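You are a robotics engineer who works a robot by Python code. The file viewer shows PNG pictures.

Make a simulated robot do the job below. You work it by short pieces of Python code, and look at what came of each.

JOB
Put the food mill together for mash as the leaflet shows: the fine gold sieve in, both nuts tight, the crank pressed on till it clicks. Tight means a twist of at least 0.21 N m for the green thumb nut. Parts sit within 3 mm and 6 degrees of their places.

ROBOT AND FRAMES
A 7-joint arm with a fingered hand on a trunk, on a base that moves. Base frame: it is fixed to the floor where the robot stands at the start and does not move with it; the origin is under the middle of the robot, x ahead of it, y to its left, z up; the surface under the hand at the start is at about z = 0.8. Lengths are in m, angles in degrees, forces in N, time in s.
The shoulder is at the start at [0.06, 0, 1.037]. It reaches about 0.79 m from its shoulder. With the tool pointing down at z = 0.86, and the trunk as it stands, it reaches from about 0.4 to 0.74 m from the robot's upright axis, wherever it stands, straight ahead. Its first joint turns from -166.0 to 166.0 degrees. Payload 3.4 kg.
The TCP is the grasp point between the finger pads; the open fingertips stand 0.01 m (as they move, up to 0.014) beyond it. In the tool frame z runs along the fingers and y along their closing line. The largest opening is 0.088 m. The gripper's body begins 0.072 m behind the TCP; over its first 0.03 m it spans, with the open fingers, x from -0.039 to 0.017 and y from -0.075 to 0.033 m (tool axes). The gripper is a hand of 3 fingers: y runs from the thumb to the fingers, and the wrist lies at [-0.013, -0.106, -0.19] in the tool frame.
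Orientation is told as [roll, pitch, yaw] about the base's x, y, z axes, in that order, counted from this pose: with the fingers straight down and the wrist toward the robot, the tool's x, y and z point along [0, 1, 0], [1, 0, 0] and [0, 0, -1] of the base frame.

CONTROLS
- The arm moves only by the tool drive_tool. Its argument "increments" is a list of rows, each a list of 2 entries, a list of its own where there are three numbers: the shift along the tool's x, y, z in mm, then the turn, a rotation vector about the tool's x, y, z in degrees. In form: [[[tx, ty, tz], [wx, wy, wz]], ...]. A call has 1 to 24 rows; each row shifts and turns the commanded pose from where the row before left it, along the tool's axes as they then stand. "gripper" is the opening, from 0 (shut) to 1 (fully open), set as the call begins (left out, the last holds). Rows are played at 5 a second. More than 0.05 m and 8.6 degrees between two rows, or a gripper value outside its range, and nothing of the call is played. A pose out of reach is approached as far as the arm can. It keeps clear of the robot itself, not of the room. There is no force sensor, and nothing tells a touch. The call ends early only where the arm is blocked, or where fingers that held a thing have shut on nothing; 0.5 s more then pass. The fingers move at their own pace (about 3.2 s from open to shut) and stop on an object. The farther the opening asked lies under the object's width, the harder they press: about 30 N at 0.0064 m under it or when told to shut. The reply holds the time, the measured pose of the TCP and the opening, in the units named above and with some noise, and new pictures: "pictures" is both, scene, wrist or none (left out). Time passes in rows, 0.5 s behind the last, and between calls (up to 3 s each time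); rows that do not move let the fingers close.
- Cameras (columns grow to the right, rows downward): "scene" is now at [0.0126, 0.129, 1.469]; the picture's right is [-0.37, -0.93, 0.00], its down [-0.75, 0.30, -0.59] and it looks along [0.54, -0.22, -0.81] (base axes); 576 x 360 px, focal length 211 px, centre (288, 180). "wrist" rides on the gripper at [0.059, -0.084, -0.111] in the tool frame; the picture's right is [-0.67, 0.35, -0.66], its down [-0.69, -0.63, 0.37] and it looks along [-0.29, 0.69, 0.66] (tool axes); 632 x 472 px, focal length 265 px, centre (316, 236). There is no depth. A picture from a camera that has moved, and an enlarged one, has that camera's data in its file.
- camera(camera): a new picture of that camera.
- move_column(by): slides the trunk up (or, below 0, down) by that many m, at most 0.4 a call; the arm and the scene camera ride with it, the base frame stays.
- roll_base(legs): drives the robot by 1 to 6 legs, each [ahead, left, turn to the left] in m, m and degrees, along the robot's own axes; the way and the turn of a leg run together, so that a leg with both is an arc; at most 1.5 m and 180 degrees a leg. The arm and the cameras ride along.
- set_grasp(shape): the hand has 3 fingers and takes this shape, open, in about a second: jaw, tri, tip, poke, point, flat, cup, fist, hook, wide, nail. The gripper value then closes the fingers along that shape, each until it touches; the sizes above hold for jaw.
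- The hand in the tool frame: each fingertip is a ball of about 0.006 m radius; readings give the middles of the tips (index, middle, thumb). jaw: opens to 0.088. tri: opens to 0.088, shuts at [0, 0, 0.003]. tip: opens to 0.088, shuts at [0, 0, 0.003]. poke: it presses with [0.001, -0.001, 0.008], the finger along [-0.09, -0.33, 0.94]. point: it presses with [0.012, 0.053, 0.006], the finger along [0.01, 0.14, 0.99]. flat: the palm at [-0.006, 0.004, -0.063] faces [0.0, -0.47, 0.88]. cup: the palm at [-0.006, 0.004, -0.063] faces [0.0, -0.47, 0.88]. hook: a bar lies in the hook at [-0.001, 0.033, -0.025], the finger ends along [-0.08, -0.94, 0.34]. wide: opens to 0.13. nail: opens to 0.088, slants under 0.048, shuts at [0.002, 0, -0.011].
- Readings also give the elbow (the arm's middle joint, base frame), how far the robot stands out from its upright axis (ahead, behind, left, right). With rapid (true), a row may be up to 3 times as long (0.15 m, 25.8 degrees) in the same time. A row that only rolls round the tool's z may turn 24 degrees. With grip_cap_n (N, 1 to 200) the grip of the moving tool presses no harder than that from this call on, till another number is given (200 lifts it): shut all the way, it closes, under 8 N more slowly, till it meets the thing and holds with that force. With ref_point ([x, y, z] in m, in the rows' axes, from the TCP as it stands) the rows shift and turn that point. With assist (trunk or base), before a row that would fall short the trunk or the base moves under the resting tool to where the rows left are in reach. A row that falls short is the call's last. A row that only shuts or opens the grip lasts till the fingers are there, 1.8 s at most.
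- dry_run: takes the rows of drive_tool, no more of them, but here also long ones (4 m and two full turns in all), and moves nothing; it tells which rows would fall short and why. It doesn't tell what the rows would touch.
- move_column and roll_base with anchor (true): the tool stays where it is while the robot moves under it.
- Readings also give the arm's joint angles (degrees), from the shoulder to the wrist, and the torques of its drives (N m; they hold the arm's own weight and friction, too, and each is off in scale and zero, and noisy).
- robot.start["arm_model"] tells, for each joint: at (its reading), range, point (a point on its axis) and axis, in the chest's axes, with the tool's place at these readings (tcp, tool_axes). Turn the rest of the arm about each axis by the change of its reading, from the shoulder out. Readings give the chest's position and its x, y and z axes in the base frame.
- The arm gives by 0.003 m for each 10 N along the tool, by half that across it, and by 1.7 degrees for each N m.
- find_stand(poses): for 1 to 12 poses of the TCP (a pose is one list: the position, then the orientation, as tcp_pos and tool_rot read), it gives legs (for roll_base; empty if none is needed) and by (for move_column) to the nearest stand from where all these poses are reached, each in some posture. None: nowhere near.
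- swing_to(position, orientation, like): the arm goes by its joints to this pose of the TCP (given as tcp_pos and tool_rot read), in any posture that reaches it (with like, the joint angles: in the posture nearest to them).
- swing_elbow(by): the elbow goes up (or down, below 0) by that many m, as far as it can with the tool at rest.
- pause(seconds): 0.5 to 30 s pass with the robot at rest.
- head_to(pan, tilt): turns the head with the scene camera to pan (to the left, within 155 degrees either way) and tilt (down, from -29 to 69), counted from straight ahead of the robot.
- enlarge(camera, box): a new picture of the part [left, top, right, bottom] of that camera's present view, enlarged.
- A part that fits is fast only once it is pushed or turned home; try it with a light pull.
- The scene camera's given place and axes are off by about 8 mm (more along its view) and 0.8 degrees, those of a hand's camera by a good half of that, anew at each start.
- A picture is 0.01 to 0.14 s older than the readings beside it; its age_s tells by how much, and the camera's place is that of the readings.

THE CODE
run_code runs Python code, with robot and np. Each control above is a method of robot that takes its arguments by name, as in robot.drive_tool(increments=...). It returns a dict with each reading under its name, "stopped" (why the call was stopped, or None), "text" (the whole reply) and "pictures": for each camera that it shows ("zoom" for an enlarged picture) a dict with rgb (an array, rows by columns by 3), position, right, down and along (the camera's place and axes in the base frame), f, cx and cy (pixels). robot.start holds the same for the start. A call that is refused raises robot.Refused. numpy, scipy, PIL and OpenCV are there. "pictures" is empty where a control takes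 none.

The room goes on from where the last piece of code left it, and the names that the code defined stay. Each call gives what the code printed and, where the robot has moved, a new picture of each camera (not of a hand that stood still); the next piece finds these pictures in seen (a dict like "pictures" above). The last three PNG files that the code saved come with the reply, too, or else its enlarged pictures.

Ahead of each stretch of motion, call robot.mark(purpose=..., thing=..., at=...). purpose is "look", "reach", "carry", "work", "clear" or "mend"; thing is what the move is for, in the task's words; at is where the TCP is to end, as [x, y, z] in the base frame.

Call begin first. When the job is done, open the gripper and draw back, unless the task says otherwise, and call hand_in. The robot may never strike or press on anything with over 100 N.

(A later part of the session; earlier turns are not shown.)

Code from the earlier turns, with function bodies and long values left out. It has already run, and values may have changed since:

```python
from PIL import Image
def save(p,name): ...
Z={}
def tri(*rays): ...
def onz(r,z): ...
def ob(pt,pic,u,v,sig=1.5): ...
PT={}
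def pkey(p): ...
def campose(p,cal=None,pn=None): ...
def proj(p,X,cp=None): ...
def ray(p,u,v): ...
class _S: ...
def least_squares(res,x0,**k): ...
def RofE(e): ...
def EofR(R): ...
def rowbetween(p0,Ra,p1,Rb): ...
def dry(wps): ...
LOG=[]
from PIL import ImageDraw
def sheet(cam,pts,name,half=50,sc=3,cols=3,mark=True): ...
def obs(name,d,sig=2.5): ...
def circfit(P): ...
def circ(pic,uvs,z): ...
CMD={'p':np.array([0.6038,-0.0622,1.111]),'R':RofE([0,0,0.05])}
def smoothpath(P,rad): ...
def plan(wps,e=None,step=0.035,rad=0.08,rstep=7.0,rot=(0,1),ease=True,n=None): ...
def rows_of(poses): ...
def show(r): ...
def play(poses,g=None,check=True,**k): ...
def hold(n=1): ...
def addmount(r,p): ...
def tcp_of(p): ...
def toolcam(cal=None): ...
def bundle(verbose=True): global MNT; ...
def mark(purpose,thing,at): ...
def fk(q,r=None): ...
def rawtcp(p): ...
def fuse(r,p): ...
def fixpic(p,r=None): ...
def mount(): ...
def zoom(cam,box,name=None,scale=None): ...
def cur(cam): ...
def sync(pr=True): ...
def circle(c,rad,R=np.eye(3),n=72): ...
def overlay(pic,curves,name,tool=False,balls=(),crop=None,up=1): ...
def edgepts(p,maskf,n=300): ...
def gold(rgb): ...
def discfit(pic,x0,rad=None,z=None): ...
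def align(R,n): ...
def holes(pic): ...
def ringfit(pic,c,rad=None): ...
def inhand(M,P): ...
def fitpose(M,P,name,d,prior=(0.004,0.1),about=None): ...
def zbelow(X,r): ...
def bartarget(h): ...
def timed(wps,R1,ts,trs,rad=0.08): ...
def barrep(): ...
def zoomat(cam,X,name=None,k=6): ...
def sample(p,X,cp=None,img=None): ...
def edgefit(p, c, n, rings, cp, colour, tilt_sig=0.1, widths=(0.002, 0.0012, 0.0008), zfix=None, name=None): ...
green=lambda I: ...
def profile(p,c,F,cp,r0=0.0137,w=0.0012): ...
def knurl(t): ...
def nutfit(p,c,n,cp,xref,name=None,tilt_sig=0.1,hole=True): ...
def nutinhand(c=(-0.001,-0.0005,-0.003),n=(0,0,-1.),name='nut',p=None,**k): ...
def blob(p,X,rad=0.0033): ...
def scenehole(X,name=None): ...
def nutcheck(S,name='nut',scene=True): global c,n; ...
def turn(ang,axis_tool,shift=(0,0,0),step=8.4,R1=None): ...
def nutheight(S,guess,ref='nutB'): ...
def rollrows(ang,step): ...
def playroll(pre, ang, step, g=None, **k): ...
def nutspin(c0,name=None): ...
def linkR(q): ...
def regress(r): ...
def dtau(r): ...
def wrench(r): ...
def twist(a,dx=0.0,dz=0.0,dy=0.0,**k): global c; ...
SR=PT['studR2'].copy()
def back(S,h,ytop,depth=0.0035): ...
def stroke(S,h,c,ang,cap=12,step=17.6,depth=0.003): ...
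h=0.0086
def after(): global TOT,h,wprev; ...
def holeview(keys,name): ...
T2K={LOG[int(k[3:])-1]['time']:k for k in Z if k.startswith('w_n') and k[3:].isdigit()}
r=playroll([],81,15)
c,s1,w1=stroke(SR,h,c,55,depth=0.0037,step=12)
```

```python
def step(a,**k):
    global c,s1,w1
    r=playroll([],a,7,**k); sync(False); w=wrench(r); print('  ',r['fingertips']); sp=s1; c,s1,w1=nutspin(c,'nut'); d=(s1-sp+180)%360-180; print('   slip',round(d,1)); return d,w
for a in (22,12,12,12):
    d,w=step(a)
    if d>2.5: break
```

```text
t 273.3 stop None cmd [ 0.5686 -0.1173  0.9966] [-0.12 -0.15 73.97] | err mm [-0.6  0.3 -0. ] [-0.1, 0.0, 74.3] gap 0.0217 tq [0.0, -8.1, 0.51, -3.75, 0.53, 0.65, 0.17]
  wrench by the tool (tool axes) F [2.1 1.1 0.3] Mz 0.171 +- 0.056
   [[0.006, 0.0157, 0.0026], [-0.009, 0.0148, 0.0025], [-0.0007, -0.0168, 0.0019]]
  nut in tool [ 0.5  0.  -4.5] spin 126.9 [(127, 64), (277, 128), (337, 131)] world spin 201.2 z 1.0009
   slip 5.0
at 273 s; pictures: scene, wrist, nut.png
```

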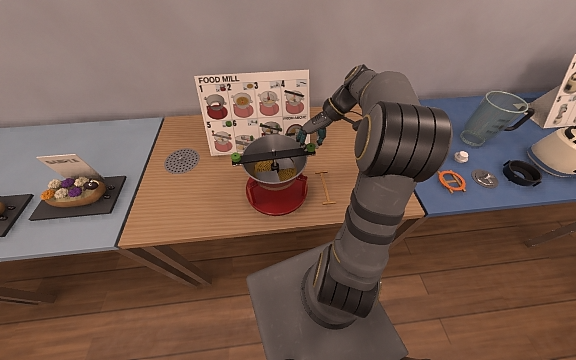

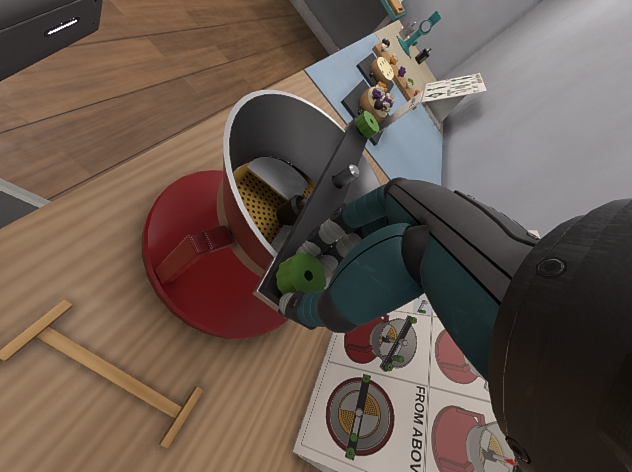

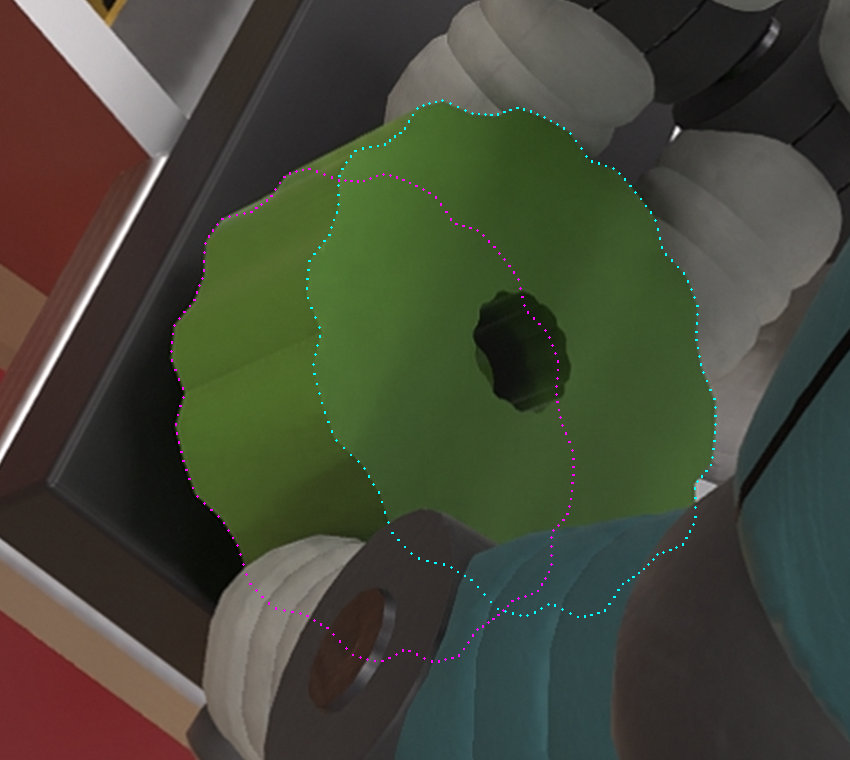

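```python
d,w=step(8,g=0.1,grip_cap_n=25)
```

```text
t 274.2 stop None cmd [ 0.5686 -0.1175  0.9964] [-0.13  0.01 66.29] | err mm [-1.3 -1.1 -0.2] [-0.3, 0.1, 66.8] gap 0.0192 tq [-0.48, -7.4, 0.85, -3.05, 0.55, 0.98, 0.23]
  wrench by the tool (tool axes) F [3.9 1.8 1. ] Mz 0.174 +- 0.057
   [[0.0044, 0.016, 0.0025], [-0.0099, 0.0139, 0.0019], [-0.0021, -0.0174, 0.0024]]
  nut in tool [ 0.2  0.1 -4.8] spin 128.6 [(129, 57), (279, 128), (339, 132)] world spin 195.3 z 1.0008
   slip 1.6
at 274 s; pictures: scene, wrist, nut.png
```

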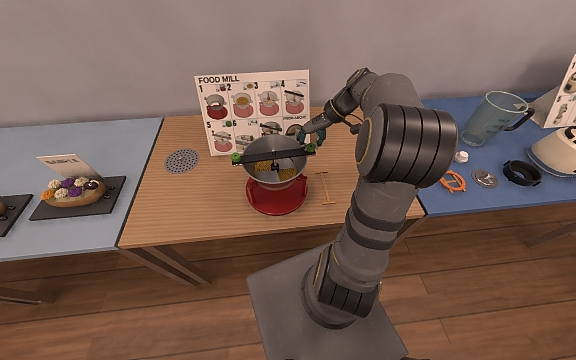

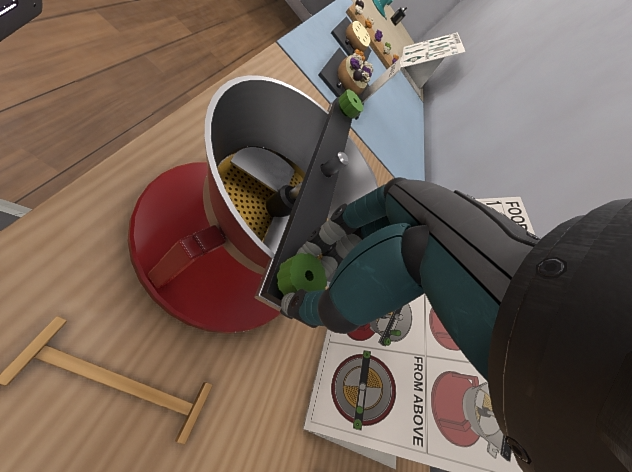

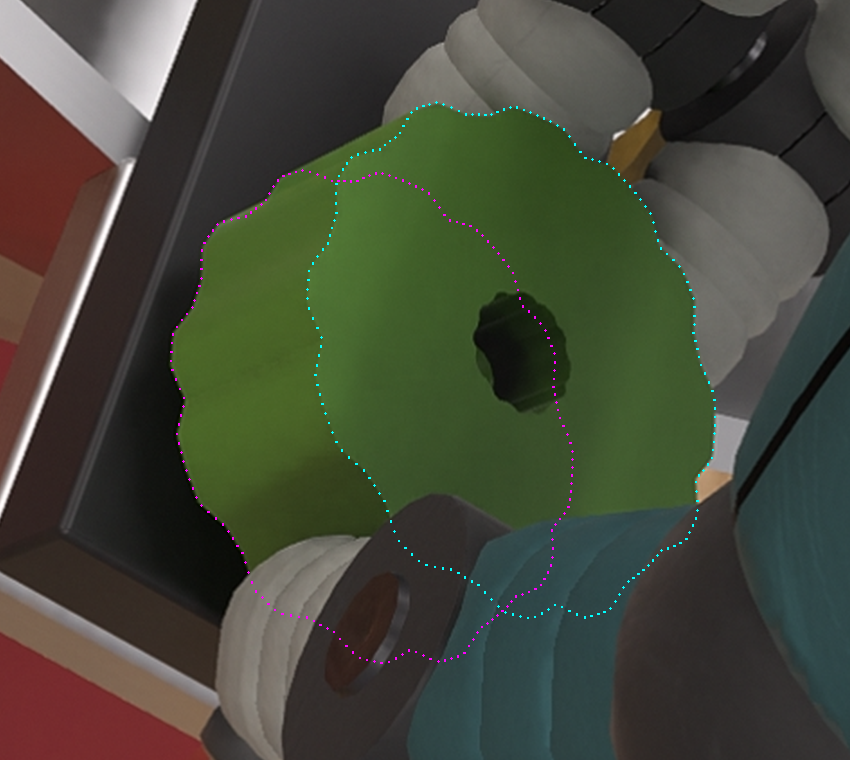

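```python
d,w=step(9)
```

```text
t 275.1 stop None cmd [ 0.5673 -0.118   0.9961] [-0.28  0.08 57.72] | err mm [ 0.3 -1.   0.3] [-0.1, 0.2, 57.4] gap 0.0186 tq [-0.48, -7.71, 0.49, -4.06, 0.62, 0.56, 0.23]
  wrench by the tool (tool axes) F [ 2.3  0.8 -0.4] Mz 0.219 +- 0.058
   [[0.0044, 0.016, 0.0025], [-0.0099, 0.0139, 0.0019], [-0.0021, -0.0174, 0.0024]]
  nut in tool [ 0.6  0.2 -4.6] spin 127.8 [(128, 74), (338, 133), (278, 141)] world spin 185.2 z 1.0013
   slip -0.8
at 275 s; pictures: scene, wrist, nut.png
```

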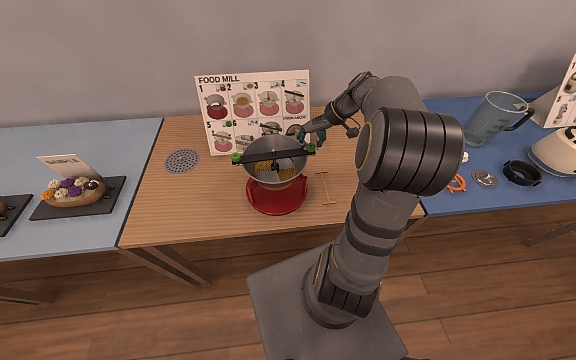

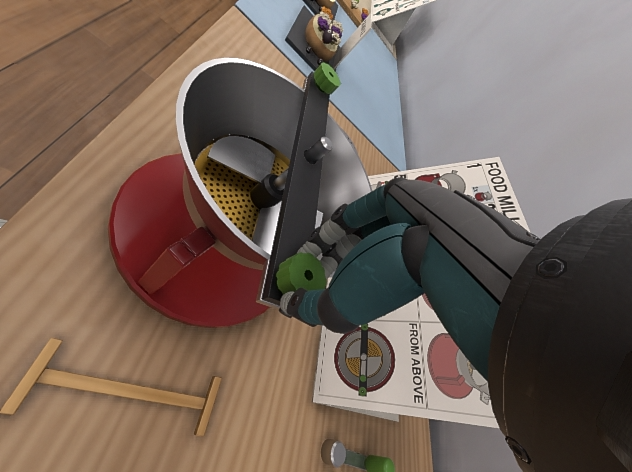

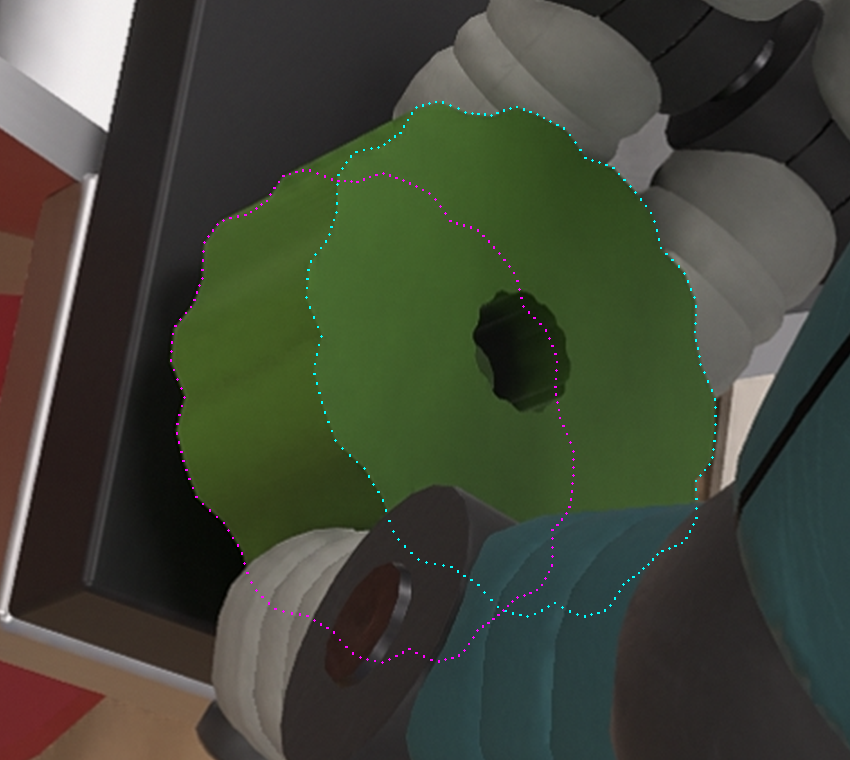

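```python
d,w=step(9)
```

```text
t 276.2 stop None cmd [ 0.5677 -0.1188  0.9967] [-0.14  0.14 48.45] | err mm [-0.4 -0.2 -0.4] [-0.2, -0.2, 48.4] gap 0.0182 tq [-0.91, -6.75, 0.92, -3.6, 0.69, 0.64, 0.3]
  wrench by the tool (tool axes) F [3.2 1.6 0.7] Mz 0.27 +- 0.059
   [[0.004, 0.0156, 0.0031], [-0.0099, 0.0139, 0.0019], [-0.0021, -0.0174, 0.0024]]
  nut in tool [ 0.4  0.4 -4.6] spin 128.4 [(128, 58), (278, 122), (338, 133)] world spin 176.8 z 1.0005
   slip 0.7
at 276 s; pictures: scene, wrist, nut.png
```

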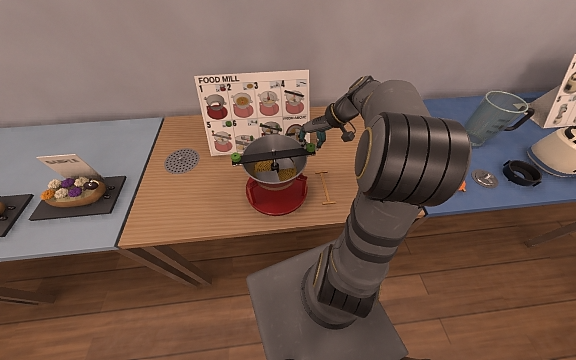

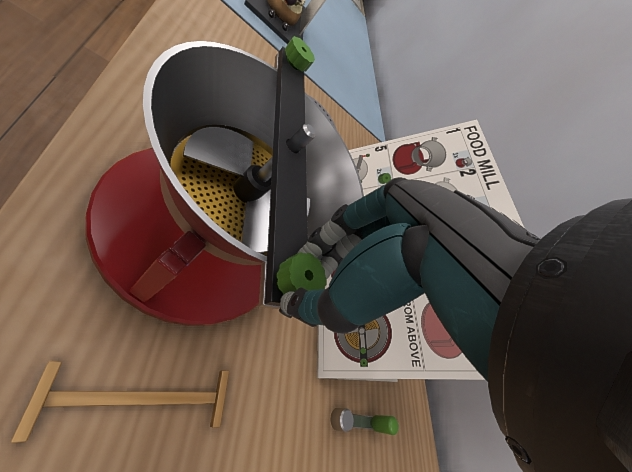

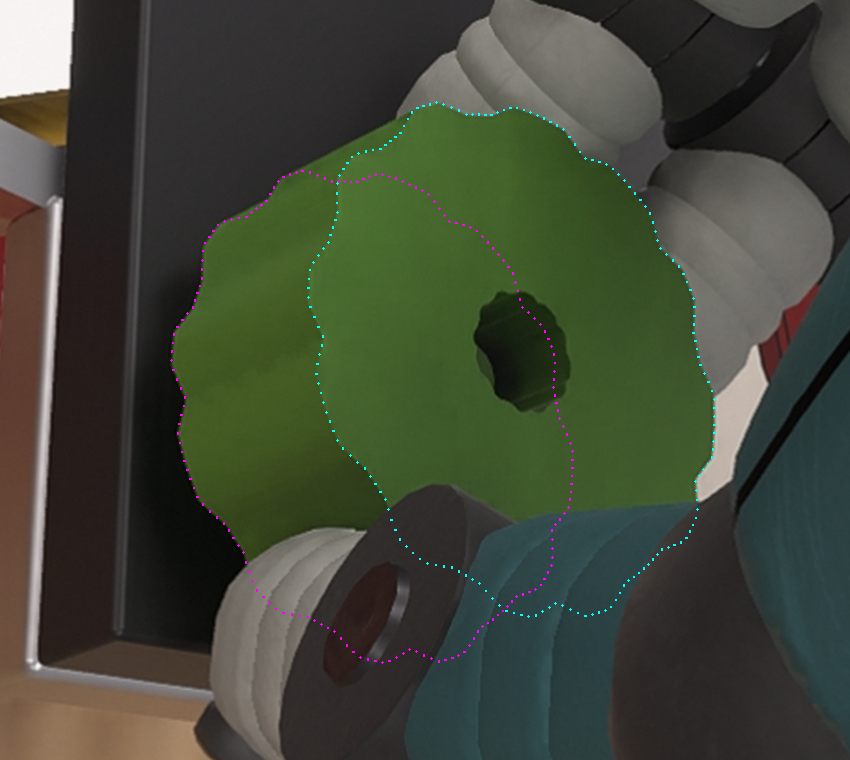

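```python
d,w=step(9)
```

```text
t 277.3 stop None cmd [ 0.5668 -0.1191  0.9959] [-0.14 -0.18 39.38] | err mm [1.  1.3 0.5] [-0.2, -0.2, 39.4] gap 0.0182 tq [-0.06, -6.25, 0.08, -3.79, 0.48, 0.4, 0.29]
  wrench by the tool (tool axes) F [ 2.4 -0.4  0.6] Mz 0.312 +- 0.06
   [[0.004, 0.0156, 0.0031], [-0.0099, 0.0139, 0.0019], [-0.0007, -0.0153, 0.0019]]
  nut in tool [ 0.5  0.5 -4.6] spin 129.4 [(129, 55), (279, 117), (339, 133)] world spin 168.9 z 1.001
   slip 0.9
at 277 s; pictures: scene, wrist, nut.png
```

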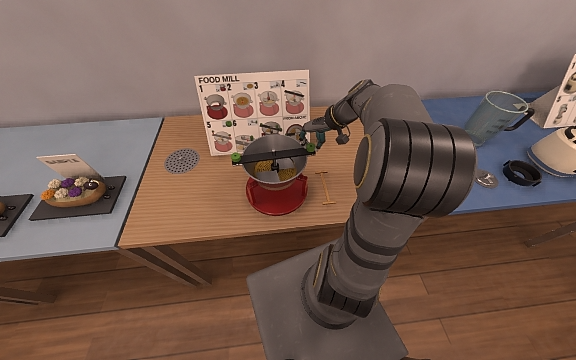

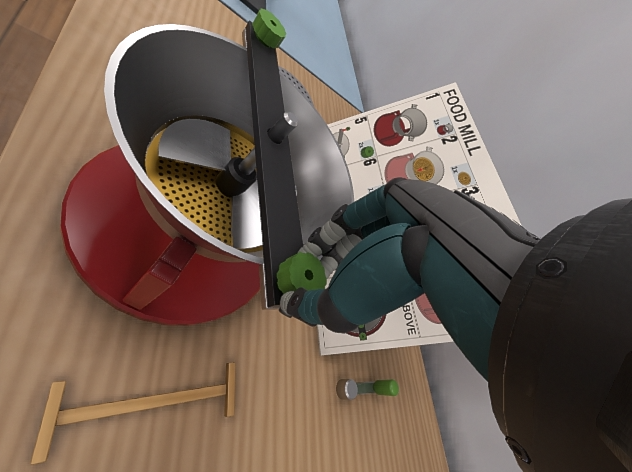

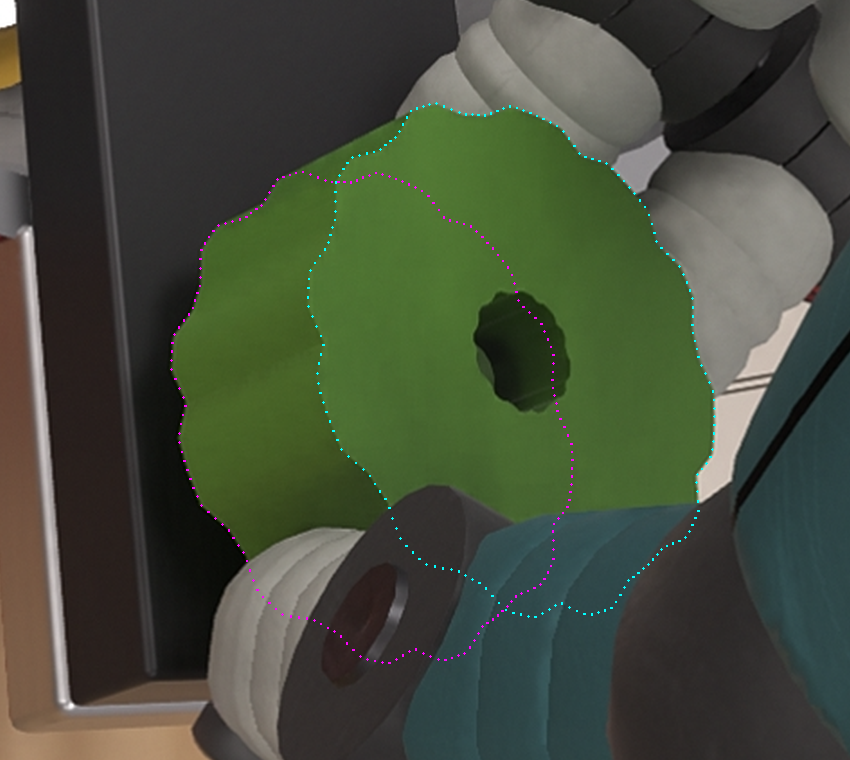

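```python
d,w=step(8)
```

```text
t 278.1 stop None cmd [ 0.5675 -0.1184  0.9964] [-0.16 -0.18 31.51] | err mm [0.2 0.5 0.1] [-0.2, 0.0, 31.8] gap 0.0182 tq [-0.36, -6.01, 0.28, -3.85, 0.57, 0.36, 0.36]
  wrench by the tool (tool axes) F [ 2.7 -0.2  0.5] Mz 0.384 +- 0.06
   [[0.0053, 0.016, 0.0034], [-0.0099, 0.0139, 0.0019], [-0.0024, -0.0163, 0.0016]]
  nut in tool [ 0.6  0.5 -4.5] spin 130.9 [(131, 67), (281, 128), (341, 132)] world spin 162.7 z 1.001
   slip 1.5
at 278 s; pictures: scene, wrist, nut.png
```

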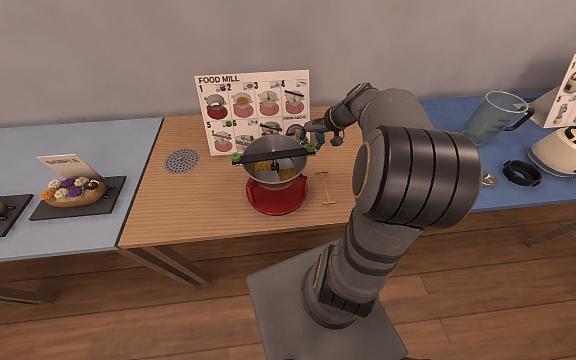

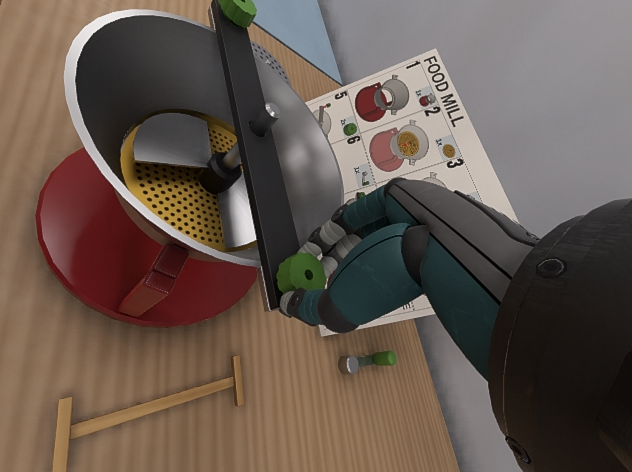

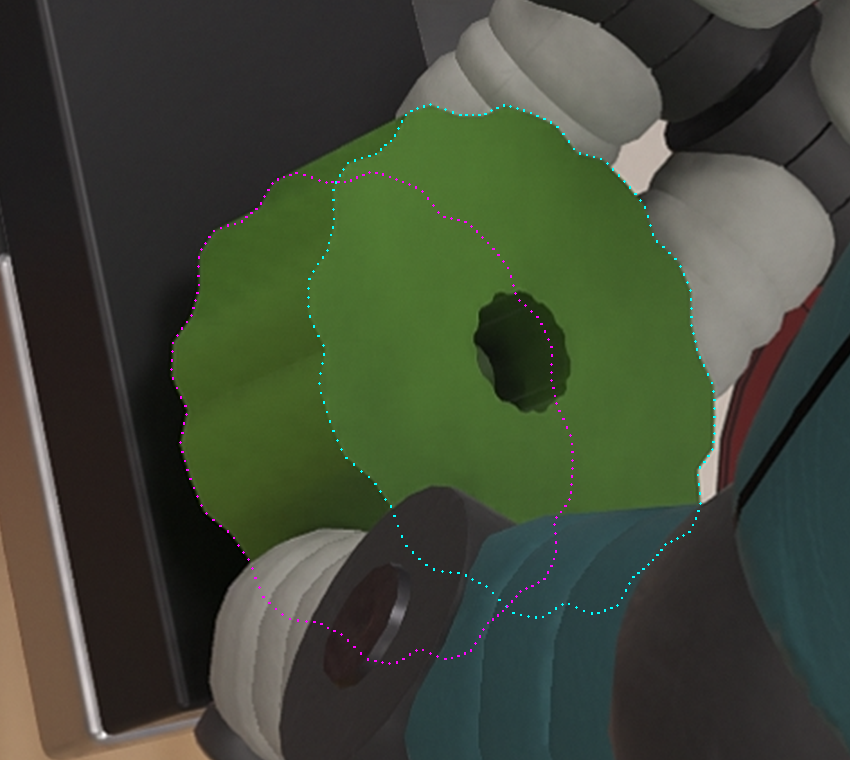

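```python
KR='w_n'+str(len(LOG))
mark('clear','second green thumb nut',SR+[0,0,0.04])
r=play(hold(2),g=0.45,grip_cap_n=12); sync(False); wrench(r); c,s1,w1=nutspin(c)
NL=PT['nutL2'].copy(); NT=np.array([0.0009,-0.0001,-0.0043]); R=RofE([0,0,75]); T=NL-R@NT; p=CMD['p']
mark('reach','first green thumb nut',T)
r=play(plan([[p[0],p[1],1.04],[T[0],T[1],1.04],T+[0,0,0.016]],R,step=0.032,rad=0.024,rot=(0.1,0.9))); sync()
c,s0,w0=nutspin(CMD['R'].T@(NL-CMD['p']))
T=CMD['p']+CMD['R']@(c-NT)+[0,0,0.0005]
r=play(plan([T],None,step=0.009)); sync(); wrench(r)
c,s0,w0=nutspin(NT,'nut')
holeview([T2K[162.0],KR,'w_n'+str(len(LOG))],'a')
```

```text
t 279.8 stop None cmd [ 0.5674 -0.1183  0.9965] [-0.2  -0.03 31.81] | err mm [ 0.3  1.1 -1.2] [-0.2, -0.2, 31.2] gap 0.0403 tq [0.1, -5.68, 0.0, -4.92, 0.37, 0.07, 0.03]
  wrench by the tool (tool axes) F [ 0.1 -0.3 -0.2] Mz 0.019 +- 0.061
  nut in tool [-0.4  0.6 -4.4] spin 132.2 [(132, 118), (282, 212), (342, 225)] world spin 163.4 z 1.0003
t 283.1 stop None cmd [0.6143 0.1057 1.0125] [ 0.  0. 75.] | err mm [1.1 0.2 0.2] [0.3, -0.1, 74.8] gap 0.0397 tq [0.17, -7.4, 0.63, -5.01, 0.39, 0.06, 0.02]
sync [0.6156 0.1056 1.0126] [ 0.24 -0.12 74.79] d [ 1.3 -0.   0.1] trio [[0.1, -0.3, -0.2], [-0.2, 0.3, 0.1], [0.5, -0.0, 0.8]]
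  nut in tool [ 1.4 -0.7 12.8] spin 284.0 [(284, 69), (134, 176), (74, 212)] world spin 358.8 z 0.9998
t 284.0 stop None cmd [0.6149 0.1053 0.996 ] [ 0.24 -0.12 74.79] | err mm [ 0.5 -0.9  0.8] [0.4, -0.1, 74.7] gap 0.0397 tq [0.32, -7.25, 0.79, -4.68, 0.42, -0.02, -0.03]
sync [0.6156 0.1043 0.9963] [ 0.36 -0.16 74.74] d [ 0.7 -1.   0.2] trio [[-0.5, -0.8, -0.2], [-0.2, 0.1, 0.5], [1.1, 0.5, 0.6]]
  wrench by the tool (tool axes) F [-0.3  0.4  0.9] Mz -0.005 +- 0.06
  nut in tool [ 2.4  0.5 -4.2] spin 284.0 [(284, 69), (134, 179), (74, 222)] world spin 358.7 z 1.0005
at 284 s; pictures: scene, wrist, nut.png, a.png
```

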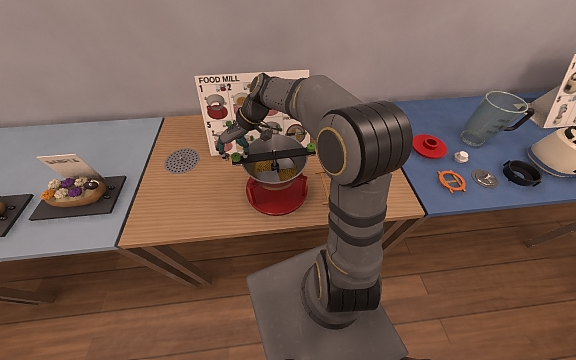

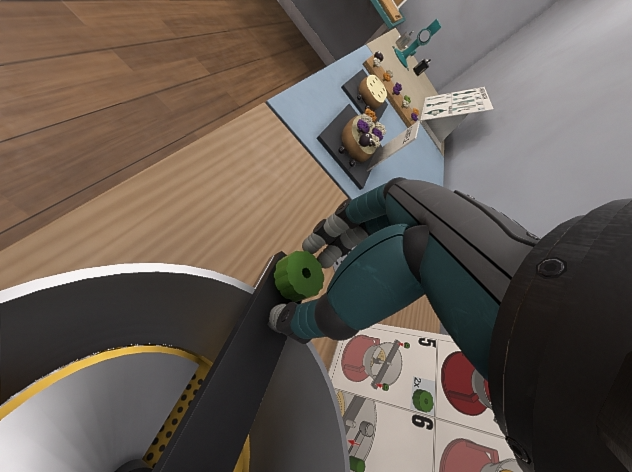

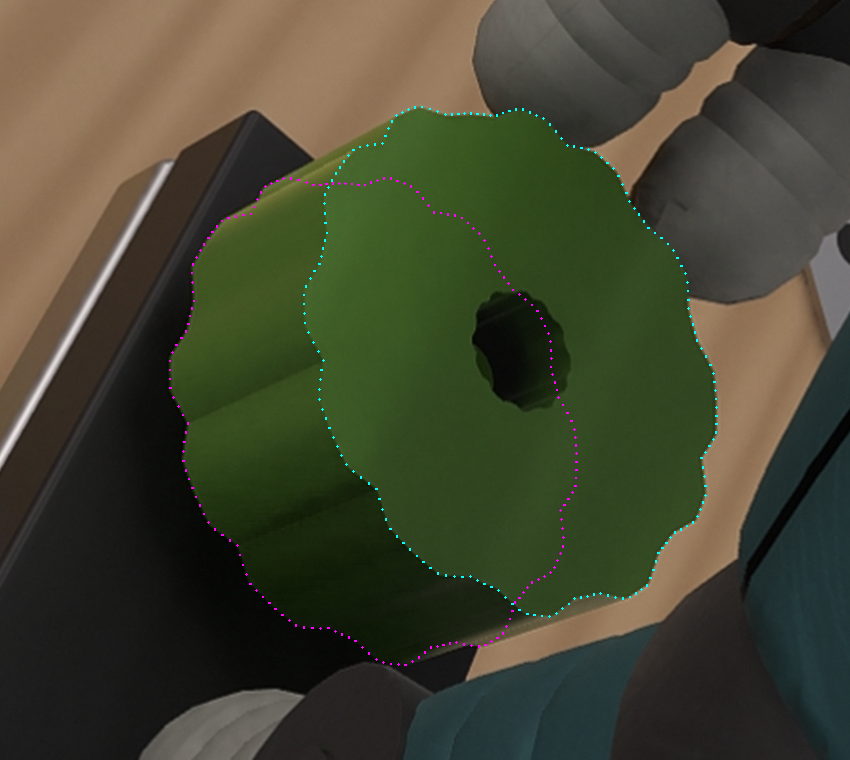

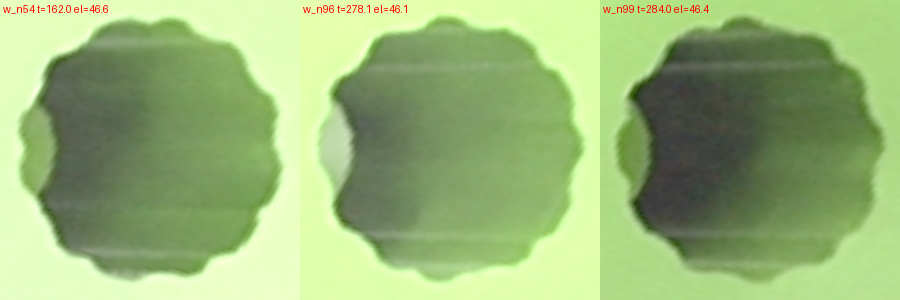

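```python
mark('work','first green thumb nut',NL-[0,0,0.004])
T=CMD['p']+CMD['R']@np.array([c[0]-0.0009,c[1]-0.0,0])
r=play([(T,CMD['R'])]*6,g=0.12,grip_cap_n=14); sync(False); wrench(r); print(r['fingertips']); c,s1,w1=nutspin(NT,'nut')
```

```text
t 285.4 stop None cmd [0.6143 0.1052 0.9963] [ 0.36 -0.16 74.74] | err mm [-0.9  0.4 -1.7] [0.3, -0.1, 74.7] gap 0.0214 tq [-0.68, -7.8, 1.54, -5.56, 0.86, 0.0, 0.03]
  wrench by the tool (tool axes) F [-0.3  2.1 -1.2] Mz 0.001 +- 0.06
[[0.0048, 0.0167, 0.0027], [-0.01, 0.0143, 0.0021], [-0.0006, -0.0174, 0.0018]]
  nut in tool [ 0.7  0.4 -5. ] spin 284.0 [(284, 57), (134, 117), (44, 164)] world spin 358.8 z 1.0003
at 285 s; pictures: scene, wrist, nut.png
```

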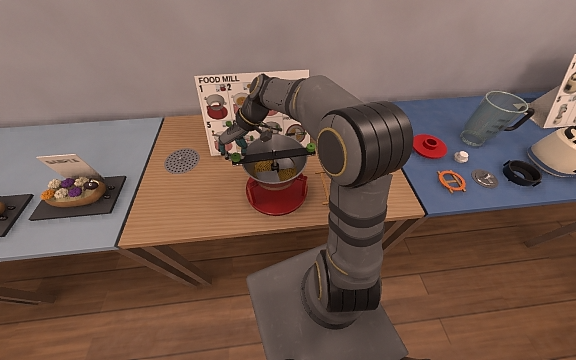

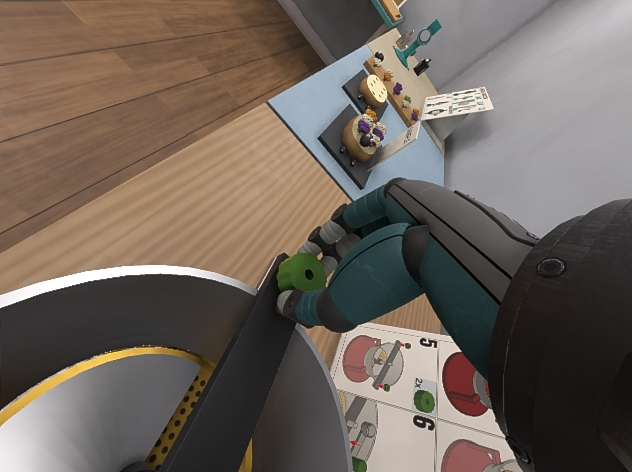

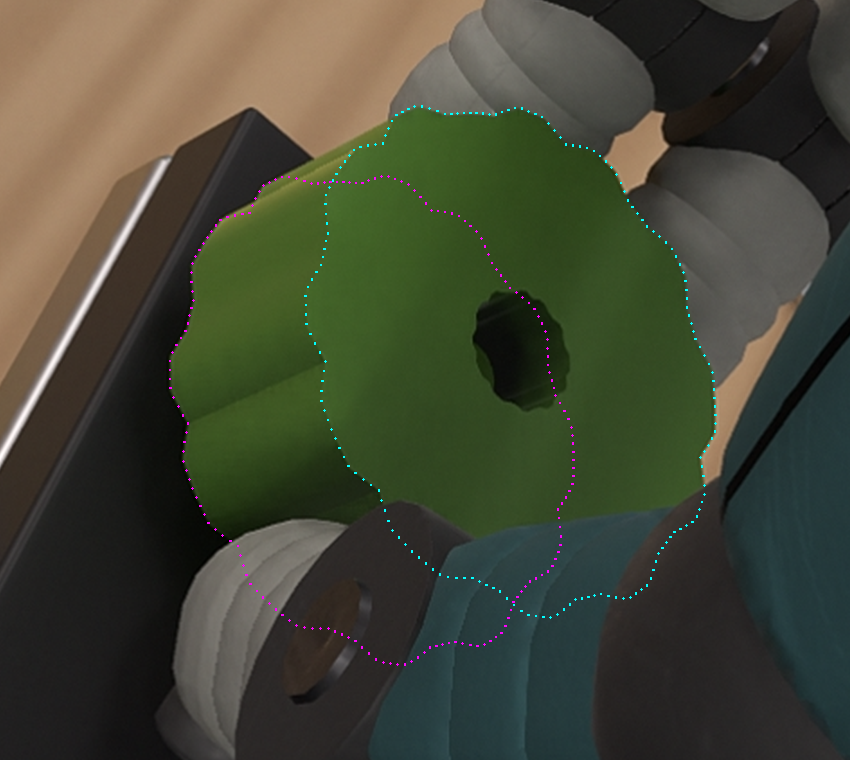

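```python
def step(a,st=7,**k):
    global c,s1,w1
    r=playroll([],a,st,**k); sync(False); w=wrench(r); print('  ',r['fingertips']); sp=s1; c,s1,w1=nutspin(c,'nut'); d=(s1-sp+180)%360-180; print('   slip',round(d,1)); return d,w
d,w=step(10,2.2,g=0.1,grip_cap_n=25)
```

```text
t 287.5 stop None cmd [0.6131 0.105  0.9954] [ 0.25 -0.09 64.73] | err mm [-0.9  1.3  0.1] [0.3, -0.3, 65.1] gap 0.0159 tq [-0.04, -7.38, 1.0, -5.98, 0.8, -0.08, 0.17]
  wrench by the tool (tool axes) F [ 0.1  1.1 -2.3] Mz 0.153 +- 0.061
   [[0.0088, 0.0144, 0.0031], [-0.0101, 0.014, 0.0021], [-0.0017, -0.0168, 0.002]]
  nut in tool [-0.7  0.2 -4.5] spin 293.3 [(293, 53), (143, 122), (53, 145)] world spin 358.4 z 1.0002
   slip 9.2
at 287 s; pictures: scene, wrist, nut.png
```

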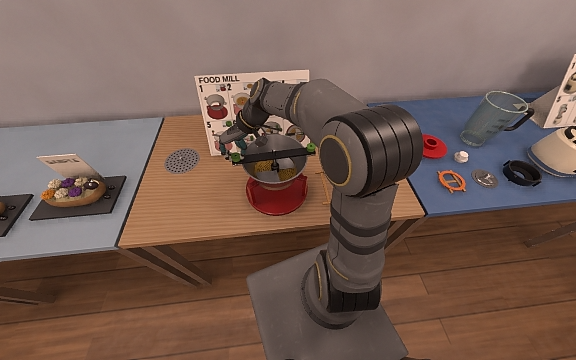

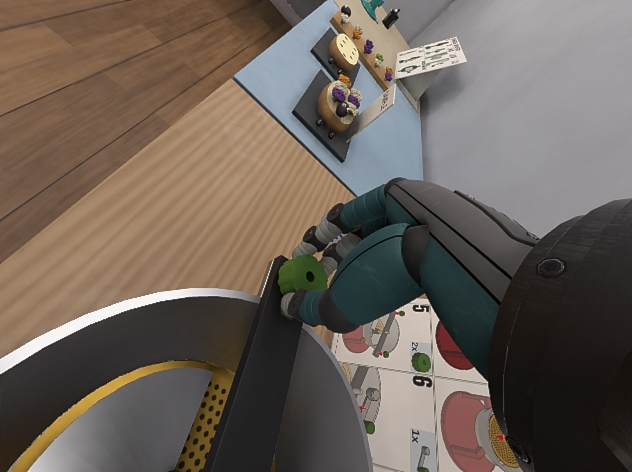

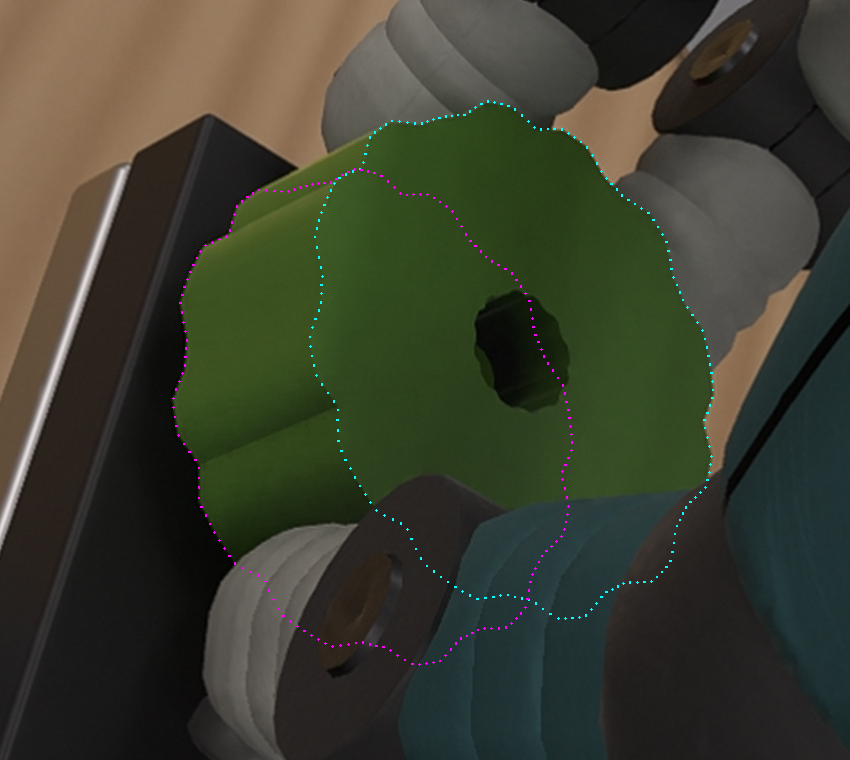

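```python
w,s1,ft=twist(7,-0.0007)
```

```text
t 288.3 stop None cmd [0.6131 0.1061 0.9957] [ 0.31 -0.19 58.09] | err mm [-1.4  0.3  1.3] [0.6, -0.1, 58.9] gap 0.0164 tq [0.91, -8.09, -0.53, -7.07, 0.71, -1.5, 0.14]
  wrench by the tool (tool axes) F [-4.8  2.8 -1.4] Mz 0.363 +- 0.062
   [[0.0066, 0.0151, 0.0024], [-0.0101, 0.014, 0.0021], [-0.0031, -0.0173, 0.0009]]
  nut in tool [-1.3 -0.4 -4.5] spin 299.0 [(299, 32), (149, 91), (59, 107)] world spin 357.9 z 1.0011
   torque about the nut 0.369
at 288 s; pictures: scene, wrist, nut.png
```

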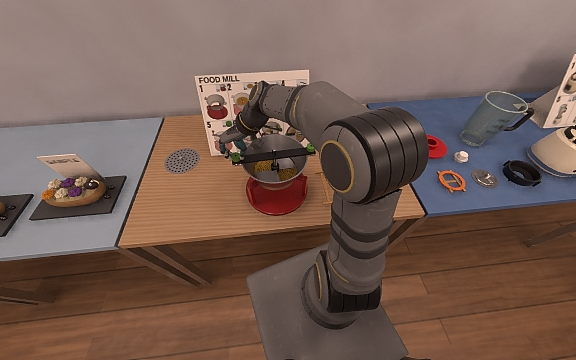

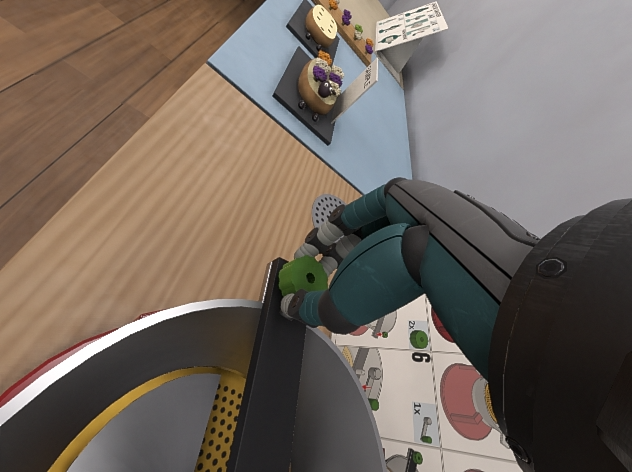

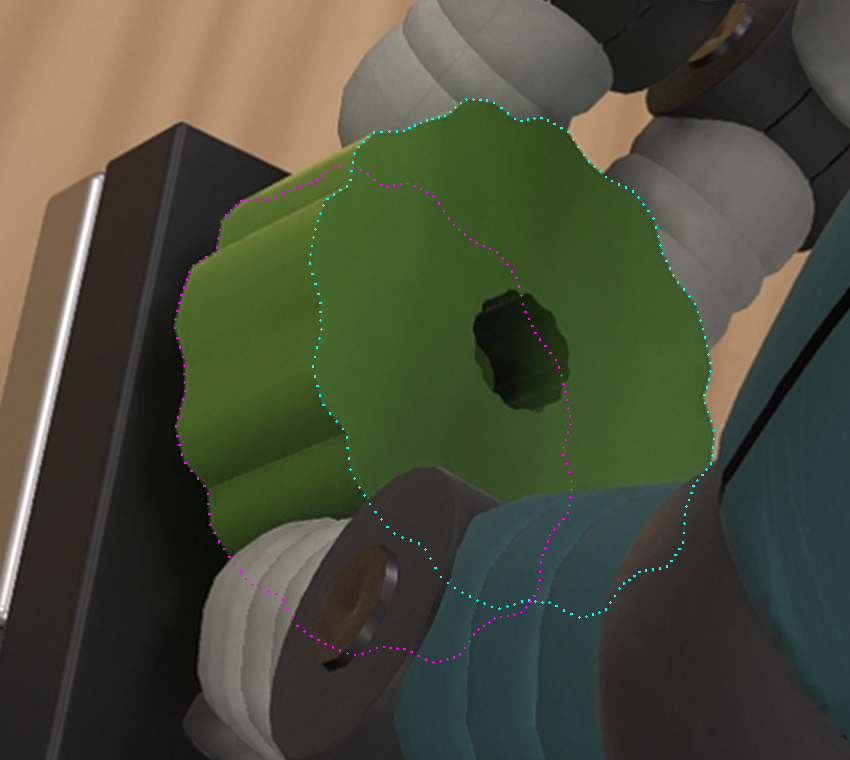

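```python
w,s1,ft=twist(6,-0.0008)
```

```text
t 289.3 stop None cmd [0.6127 0.1062 0.9965] [ 0.55 -0.1  52.84] | err mm [-0.8  0.2  0.5] [0.4, -0.1, 52.8] gap 0.0164 tq [1.71, -7.52, -1.27, -7.61, 0.49, -1.94, 0.17]
  wrench by the tool (tool axes) F [-6.3  3.2 -1.3] Mz 0.439 +- 0.062
   [[0.0067, 0.013, 0.0038], [-0.0107, 0.015, 0.0029], [-0.0031, -0.0173, 0.0009]]
  nut in tool [-1.2 -0.3 -4.6] spin 303.3 [(303, 31), (153, 92), (93, 110)] world spin 356.1 z 1.0009
   torque about the nut 0.445
at 289 s; pictures: scene, wrist, nut.png
```

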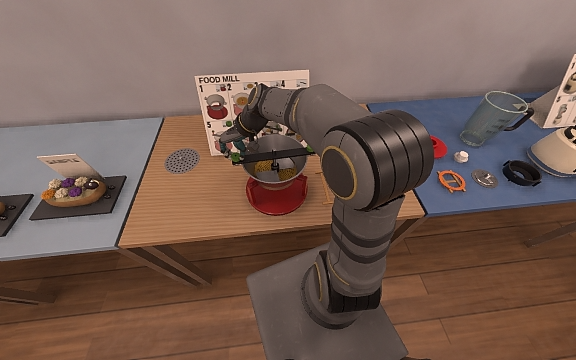

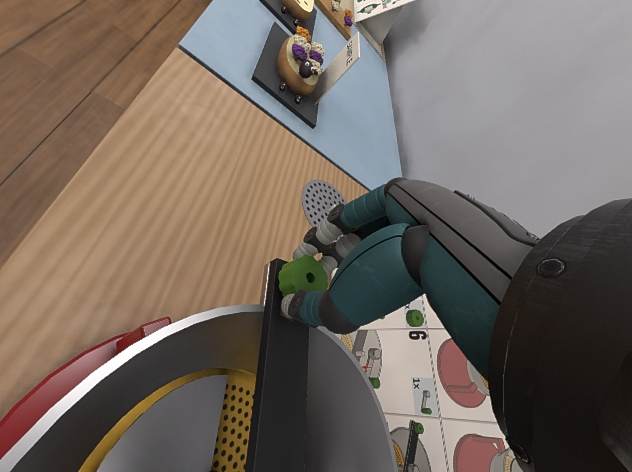

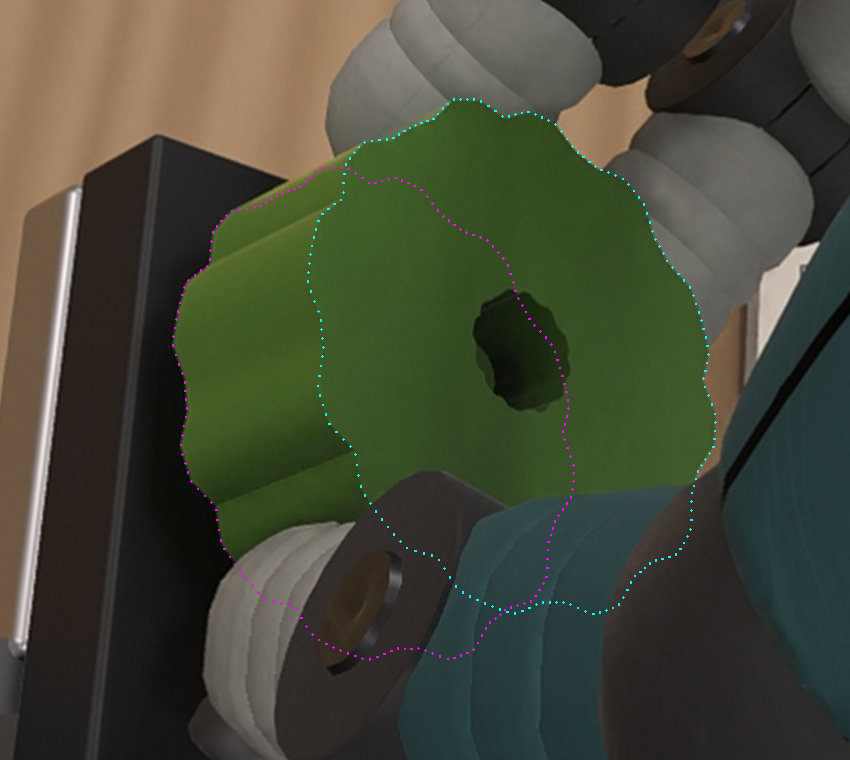

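```python
p=CMD['p'].copy(); mark('clear','first green thumb nut',p+[0,0,0.045])
r=play(hold(4)+plan([p+[0,0,0.045]],[0,0,45],step=0.022,rot=(0.3,1)),g=0.52,grip_cap_n=12); sync(); wrench(r)
c,s1,w1=nutspin(CMD['R'].T@(NL-CMD['p']))
PT['nutR2']=SR+[0,0,0.0048]
sheet('wrist',['nutL2','shaft2','nutR2','greypin','leafBLi','crankhub'],'w36',half=150,sc=1)
sheet('scene',['nutL2','shaft2','nutR2','greypin','crankhub'],'s36')
H=PT['crankhub']; print(H)
print('hub top',circ('w_crank',[(157,410),(210,370),(383,475),(325,513),(290,385),(230,490)],H[2]),'outer',circ('w_crank',[(135,420),(402,490),(330,536),(200,497)],H[2]-0.002))
overlay('w_crank',[circle(H-[0,0,0.002],0.0145),circle(H-[0,0,0.018],0.0145),circle(H-[0,0,0.02],0.0145)],'a')
for z in (0.805,0.807):
    a,b=onz(ray('w_crank',403,483),z),onz(ray('w_crank',578,303),z); a2,b2=onz(ray('w_crank',307,390),z),onz(ray('w_crank',455,252),z); print(a,b,a2,b2,np.degrees(np.arctan2((b-a)[1],(b-a)[0])),np.degrees(np.arctan2((b2-a2)[1],(b2-a2)[0])))
print('knob',tri(ray('w_crank',545,72),ray('s_crank2',342,160)))
```

```text
t 292.5 stop None cmd [0.6127 0.1062 1.0413] [ 0.  0. 45.] | err mm [ 2.3 -1.5  0.3] [-0.2, -0.2, 43.8] gap 0.0456 tq [0.16, -6.24, -0.07, -5.45, 0.23, -0.12, 0.05]
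sync [0.6153 0.1047 1.0416] [-0.15 -0.19 43.79] d [ 2.6 -1.5  0.3] trio [[0.1, 0.1, 0.0], [-0.3, -0.0, 0.0], [1.2, -0.4, -0.3]]
  wrench by the tool (tool axes) F [ 0.2 -1.2 -0.9] Mz 0.07 +- 0.064
  nut in tool [ 2.1 -0.7 40.5] spin 311.1 [(311, 37), (101, 172), (161, 186)] world spin 354.9 z 1.001
w36 nutL2 [150.2 150.1]
w36 greypin [450.4 150.1]
w36 leafBLi [750.2 149.8]
s36 nutL2 [151.7 150.1]
s36 shaft2 [451.2 151.6]
s36 nutR2 [751.3 152.3]
s36 greypin [152.  449.9]
s36 crankhub [450.1 450. ]
[ 0.7582 -0.2665  0.8198]
hub top (array([ 0.7582, -0.2668]), np.float64(0.011), 0.0001) outer (array([ 0.7583, -0.2668]), np.float64(0.013), 0.0)
[ 0.772  -0.2802  0.805 ] [ 0.8238 -0.3015  0.805 ] [ 0.784  -0.2692  0.805 ] [ 0.824  -0.2853  0.805 ] -22.30397735209902 -21.807412230570524
[ 0.7702 -0.2802  0.807 ] [ 0.8215 -0.3012  0.807 ] [ 0.782  -0.2693  0.807 ] [ 0.8217 -0.2852  0.807 ] -22.303977352099032 -21.80741223057052
knob (array([ 0.8256, -0.2931,  0.8419]), [0.0, 0.0])
at 293 s; pictures: scene, wrist, w36.png, s36.png, a.png
```

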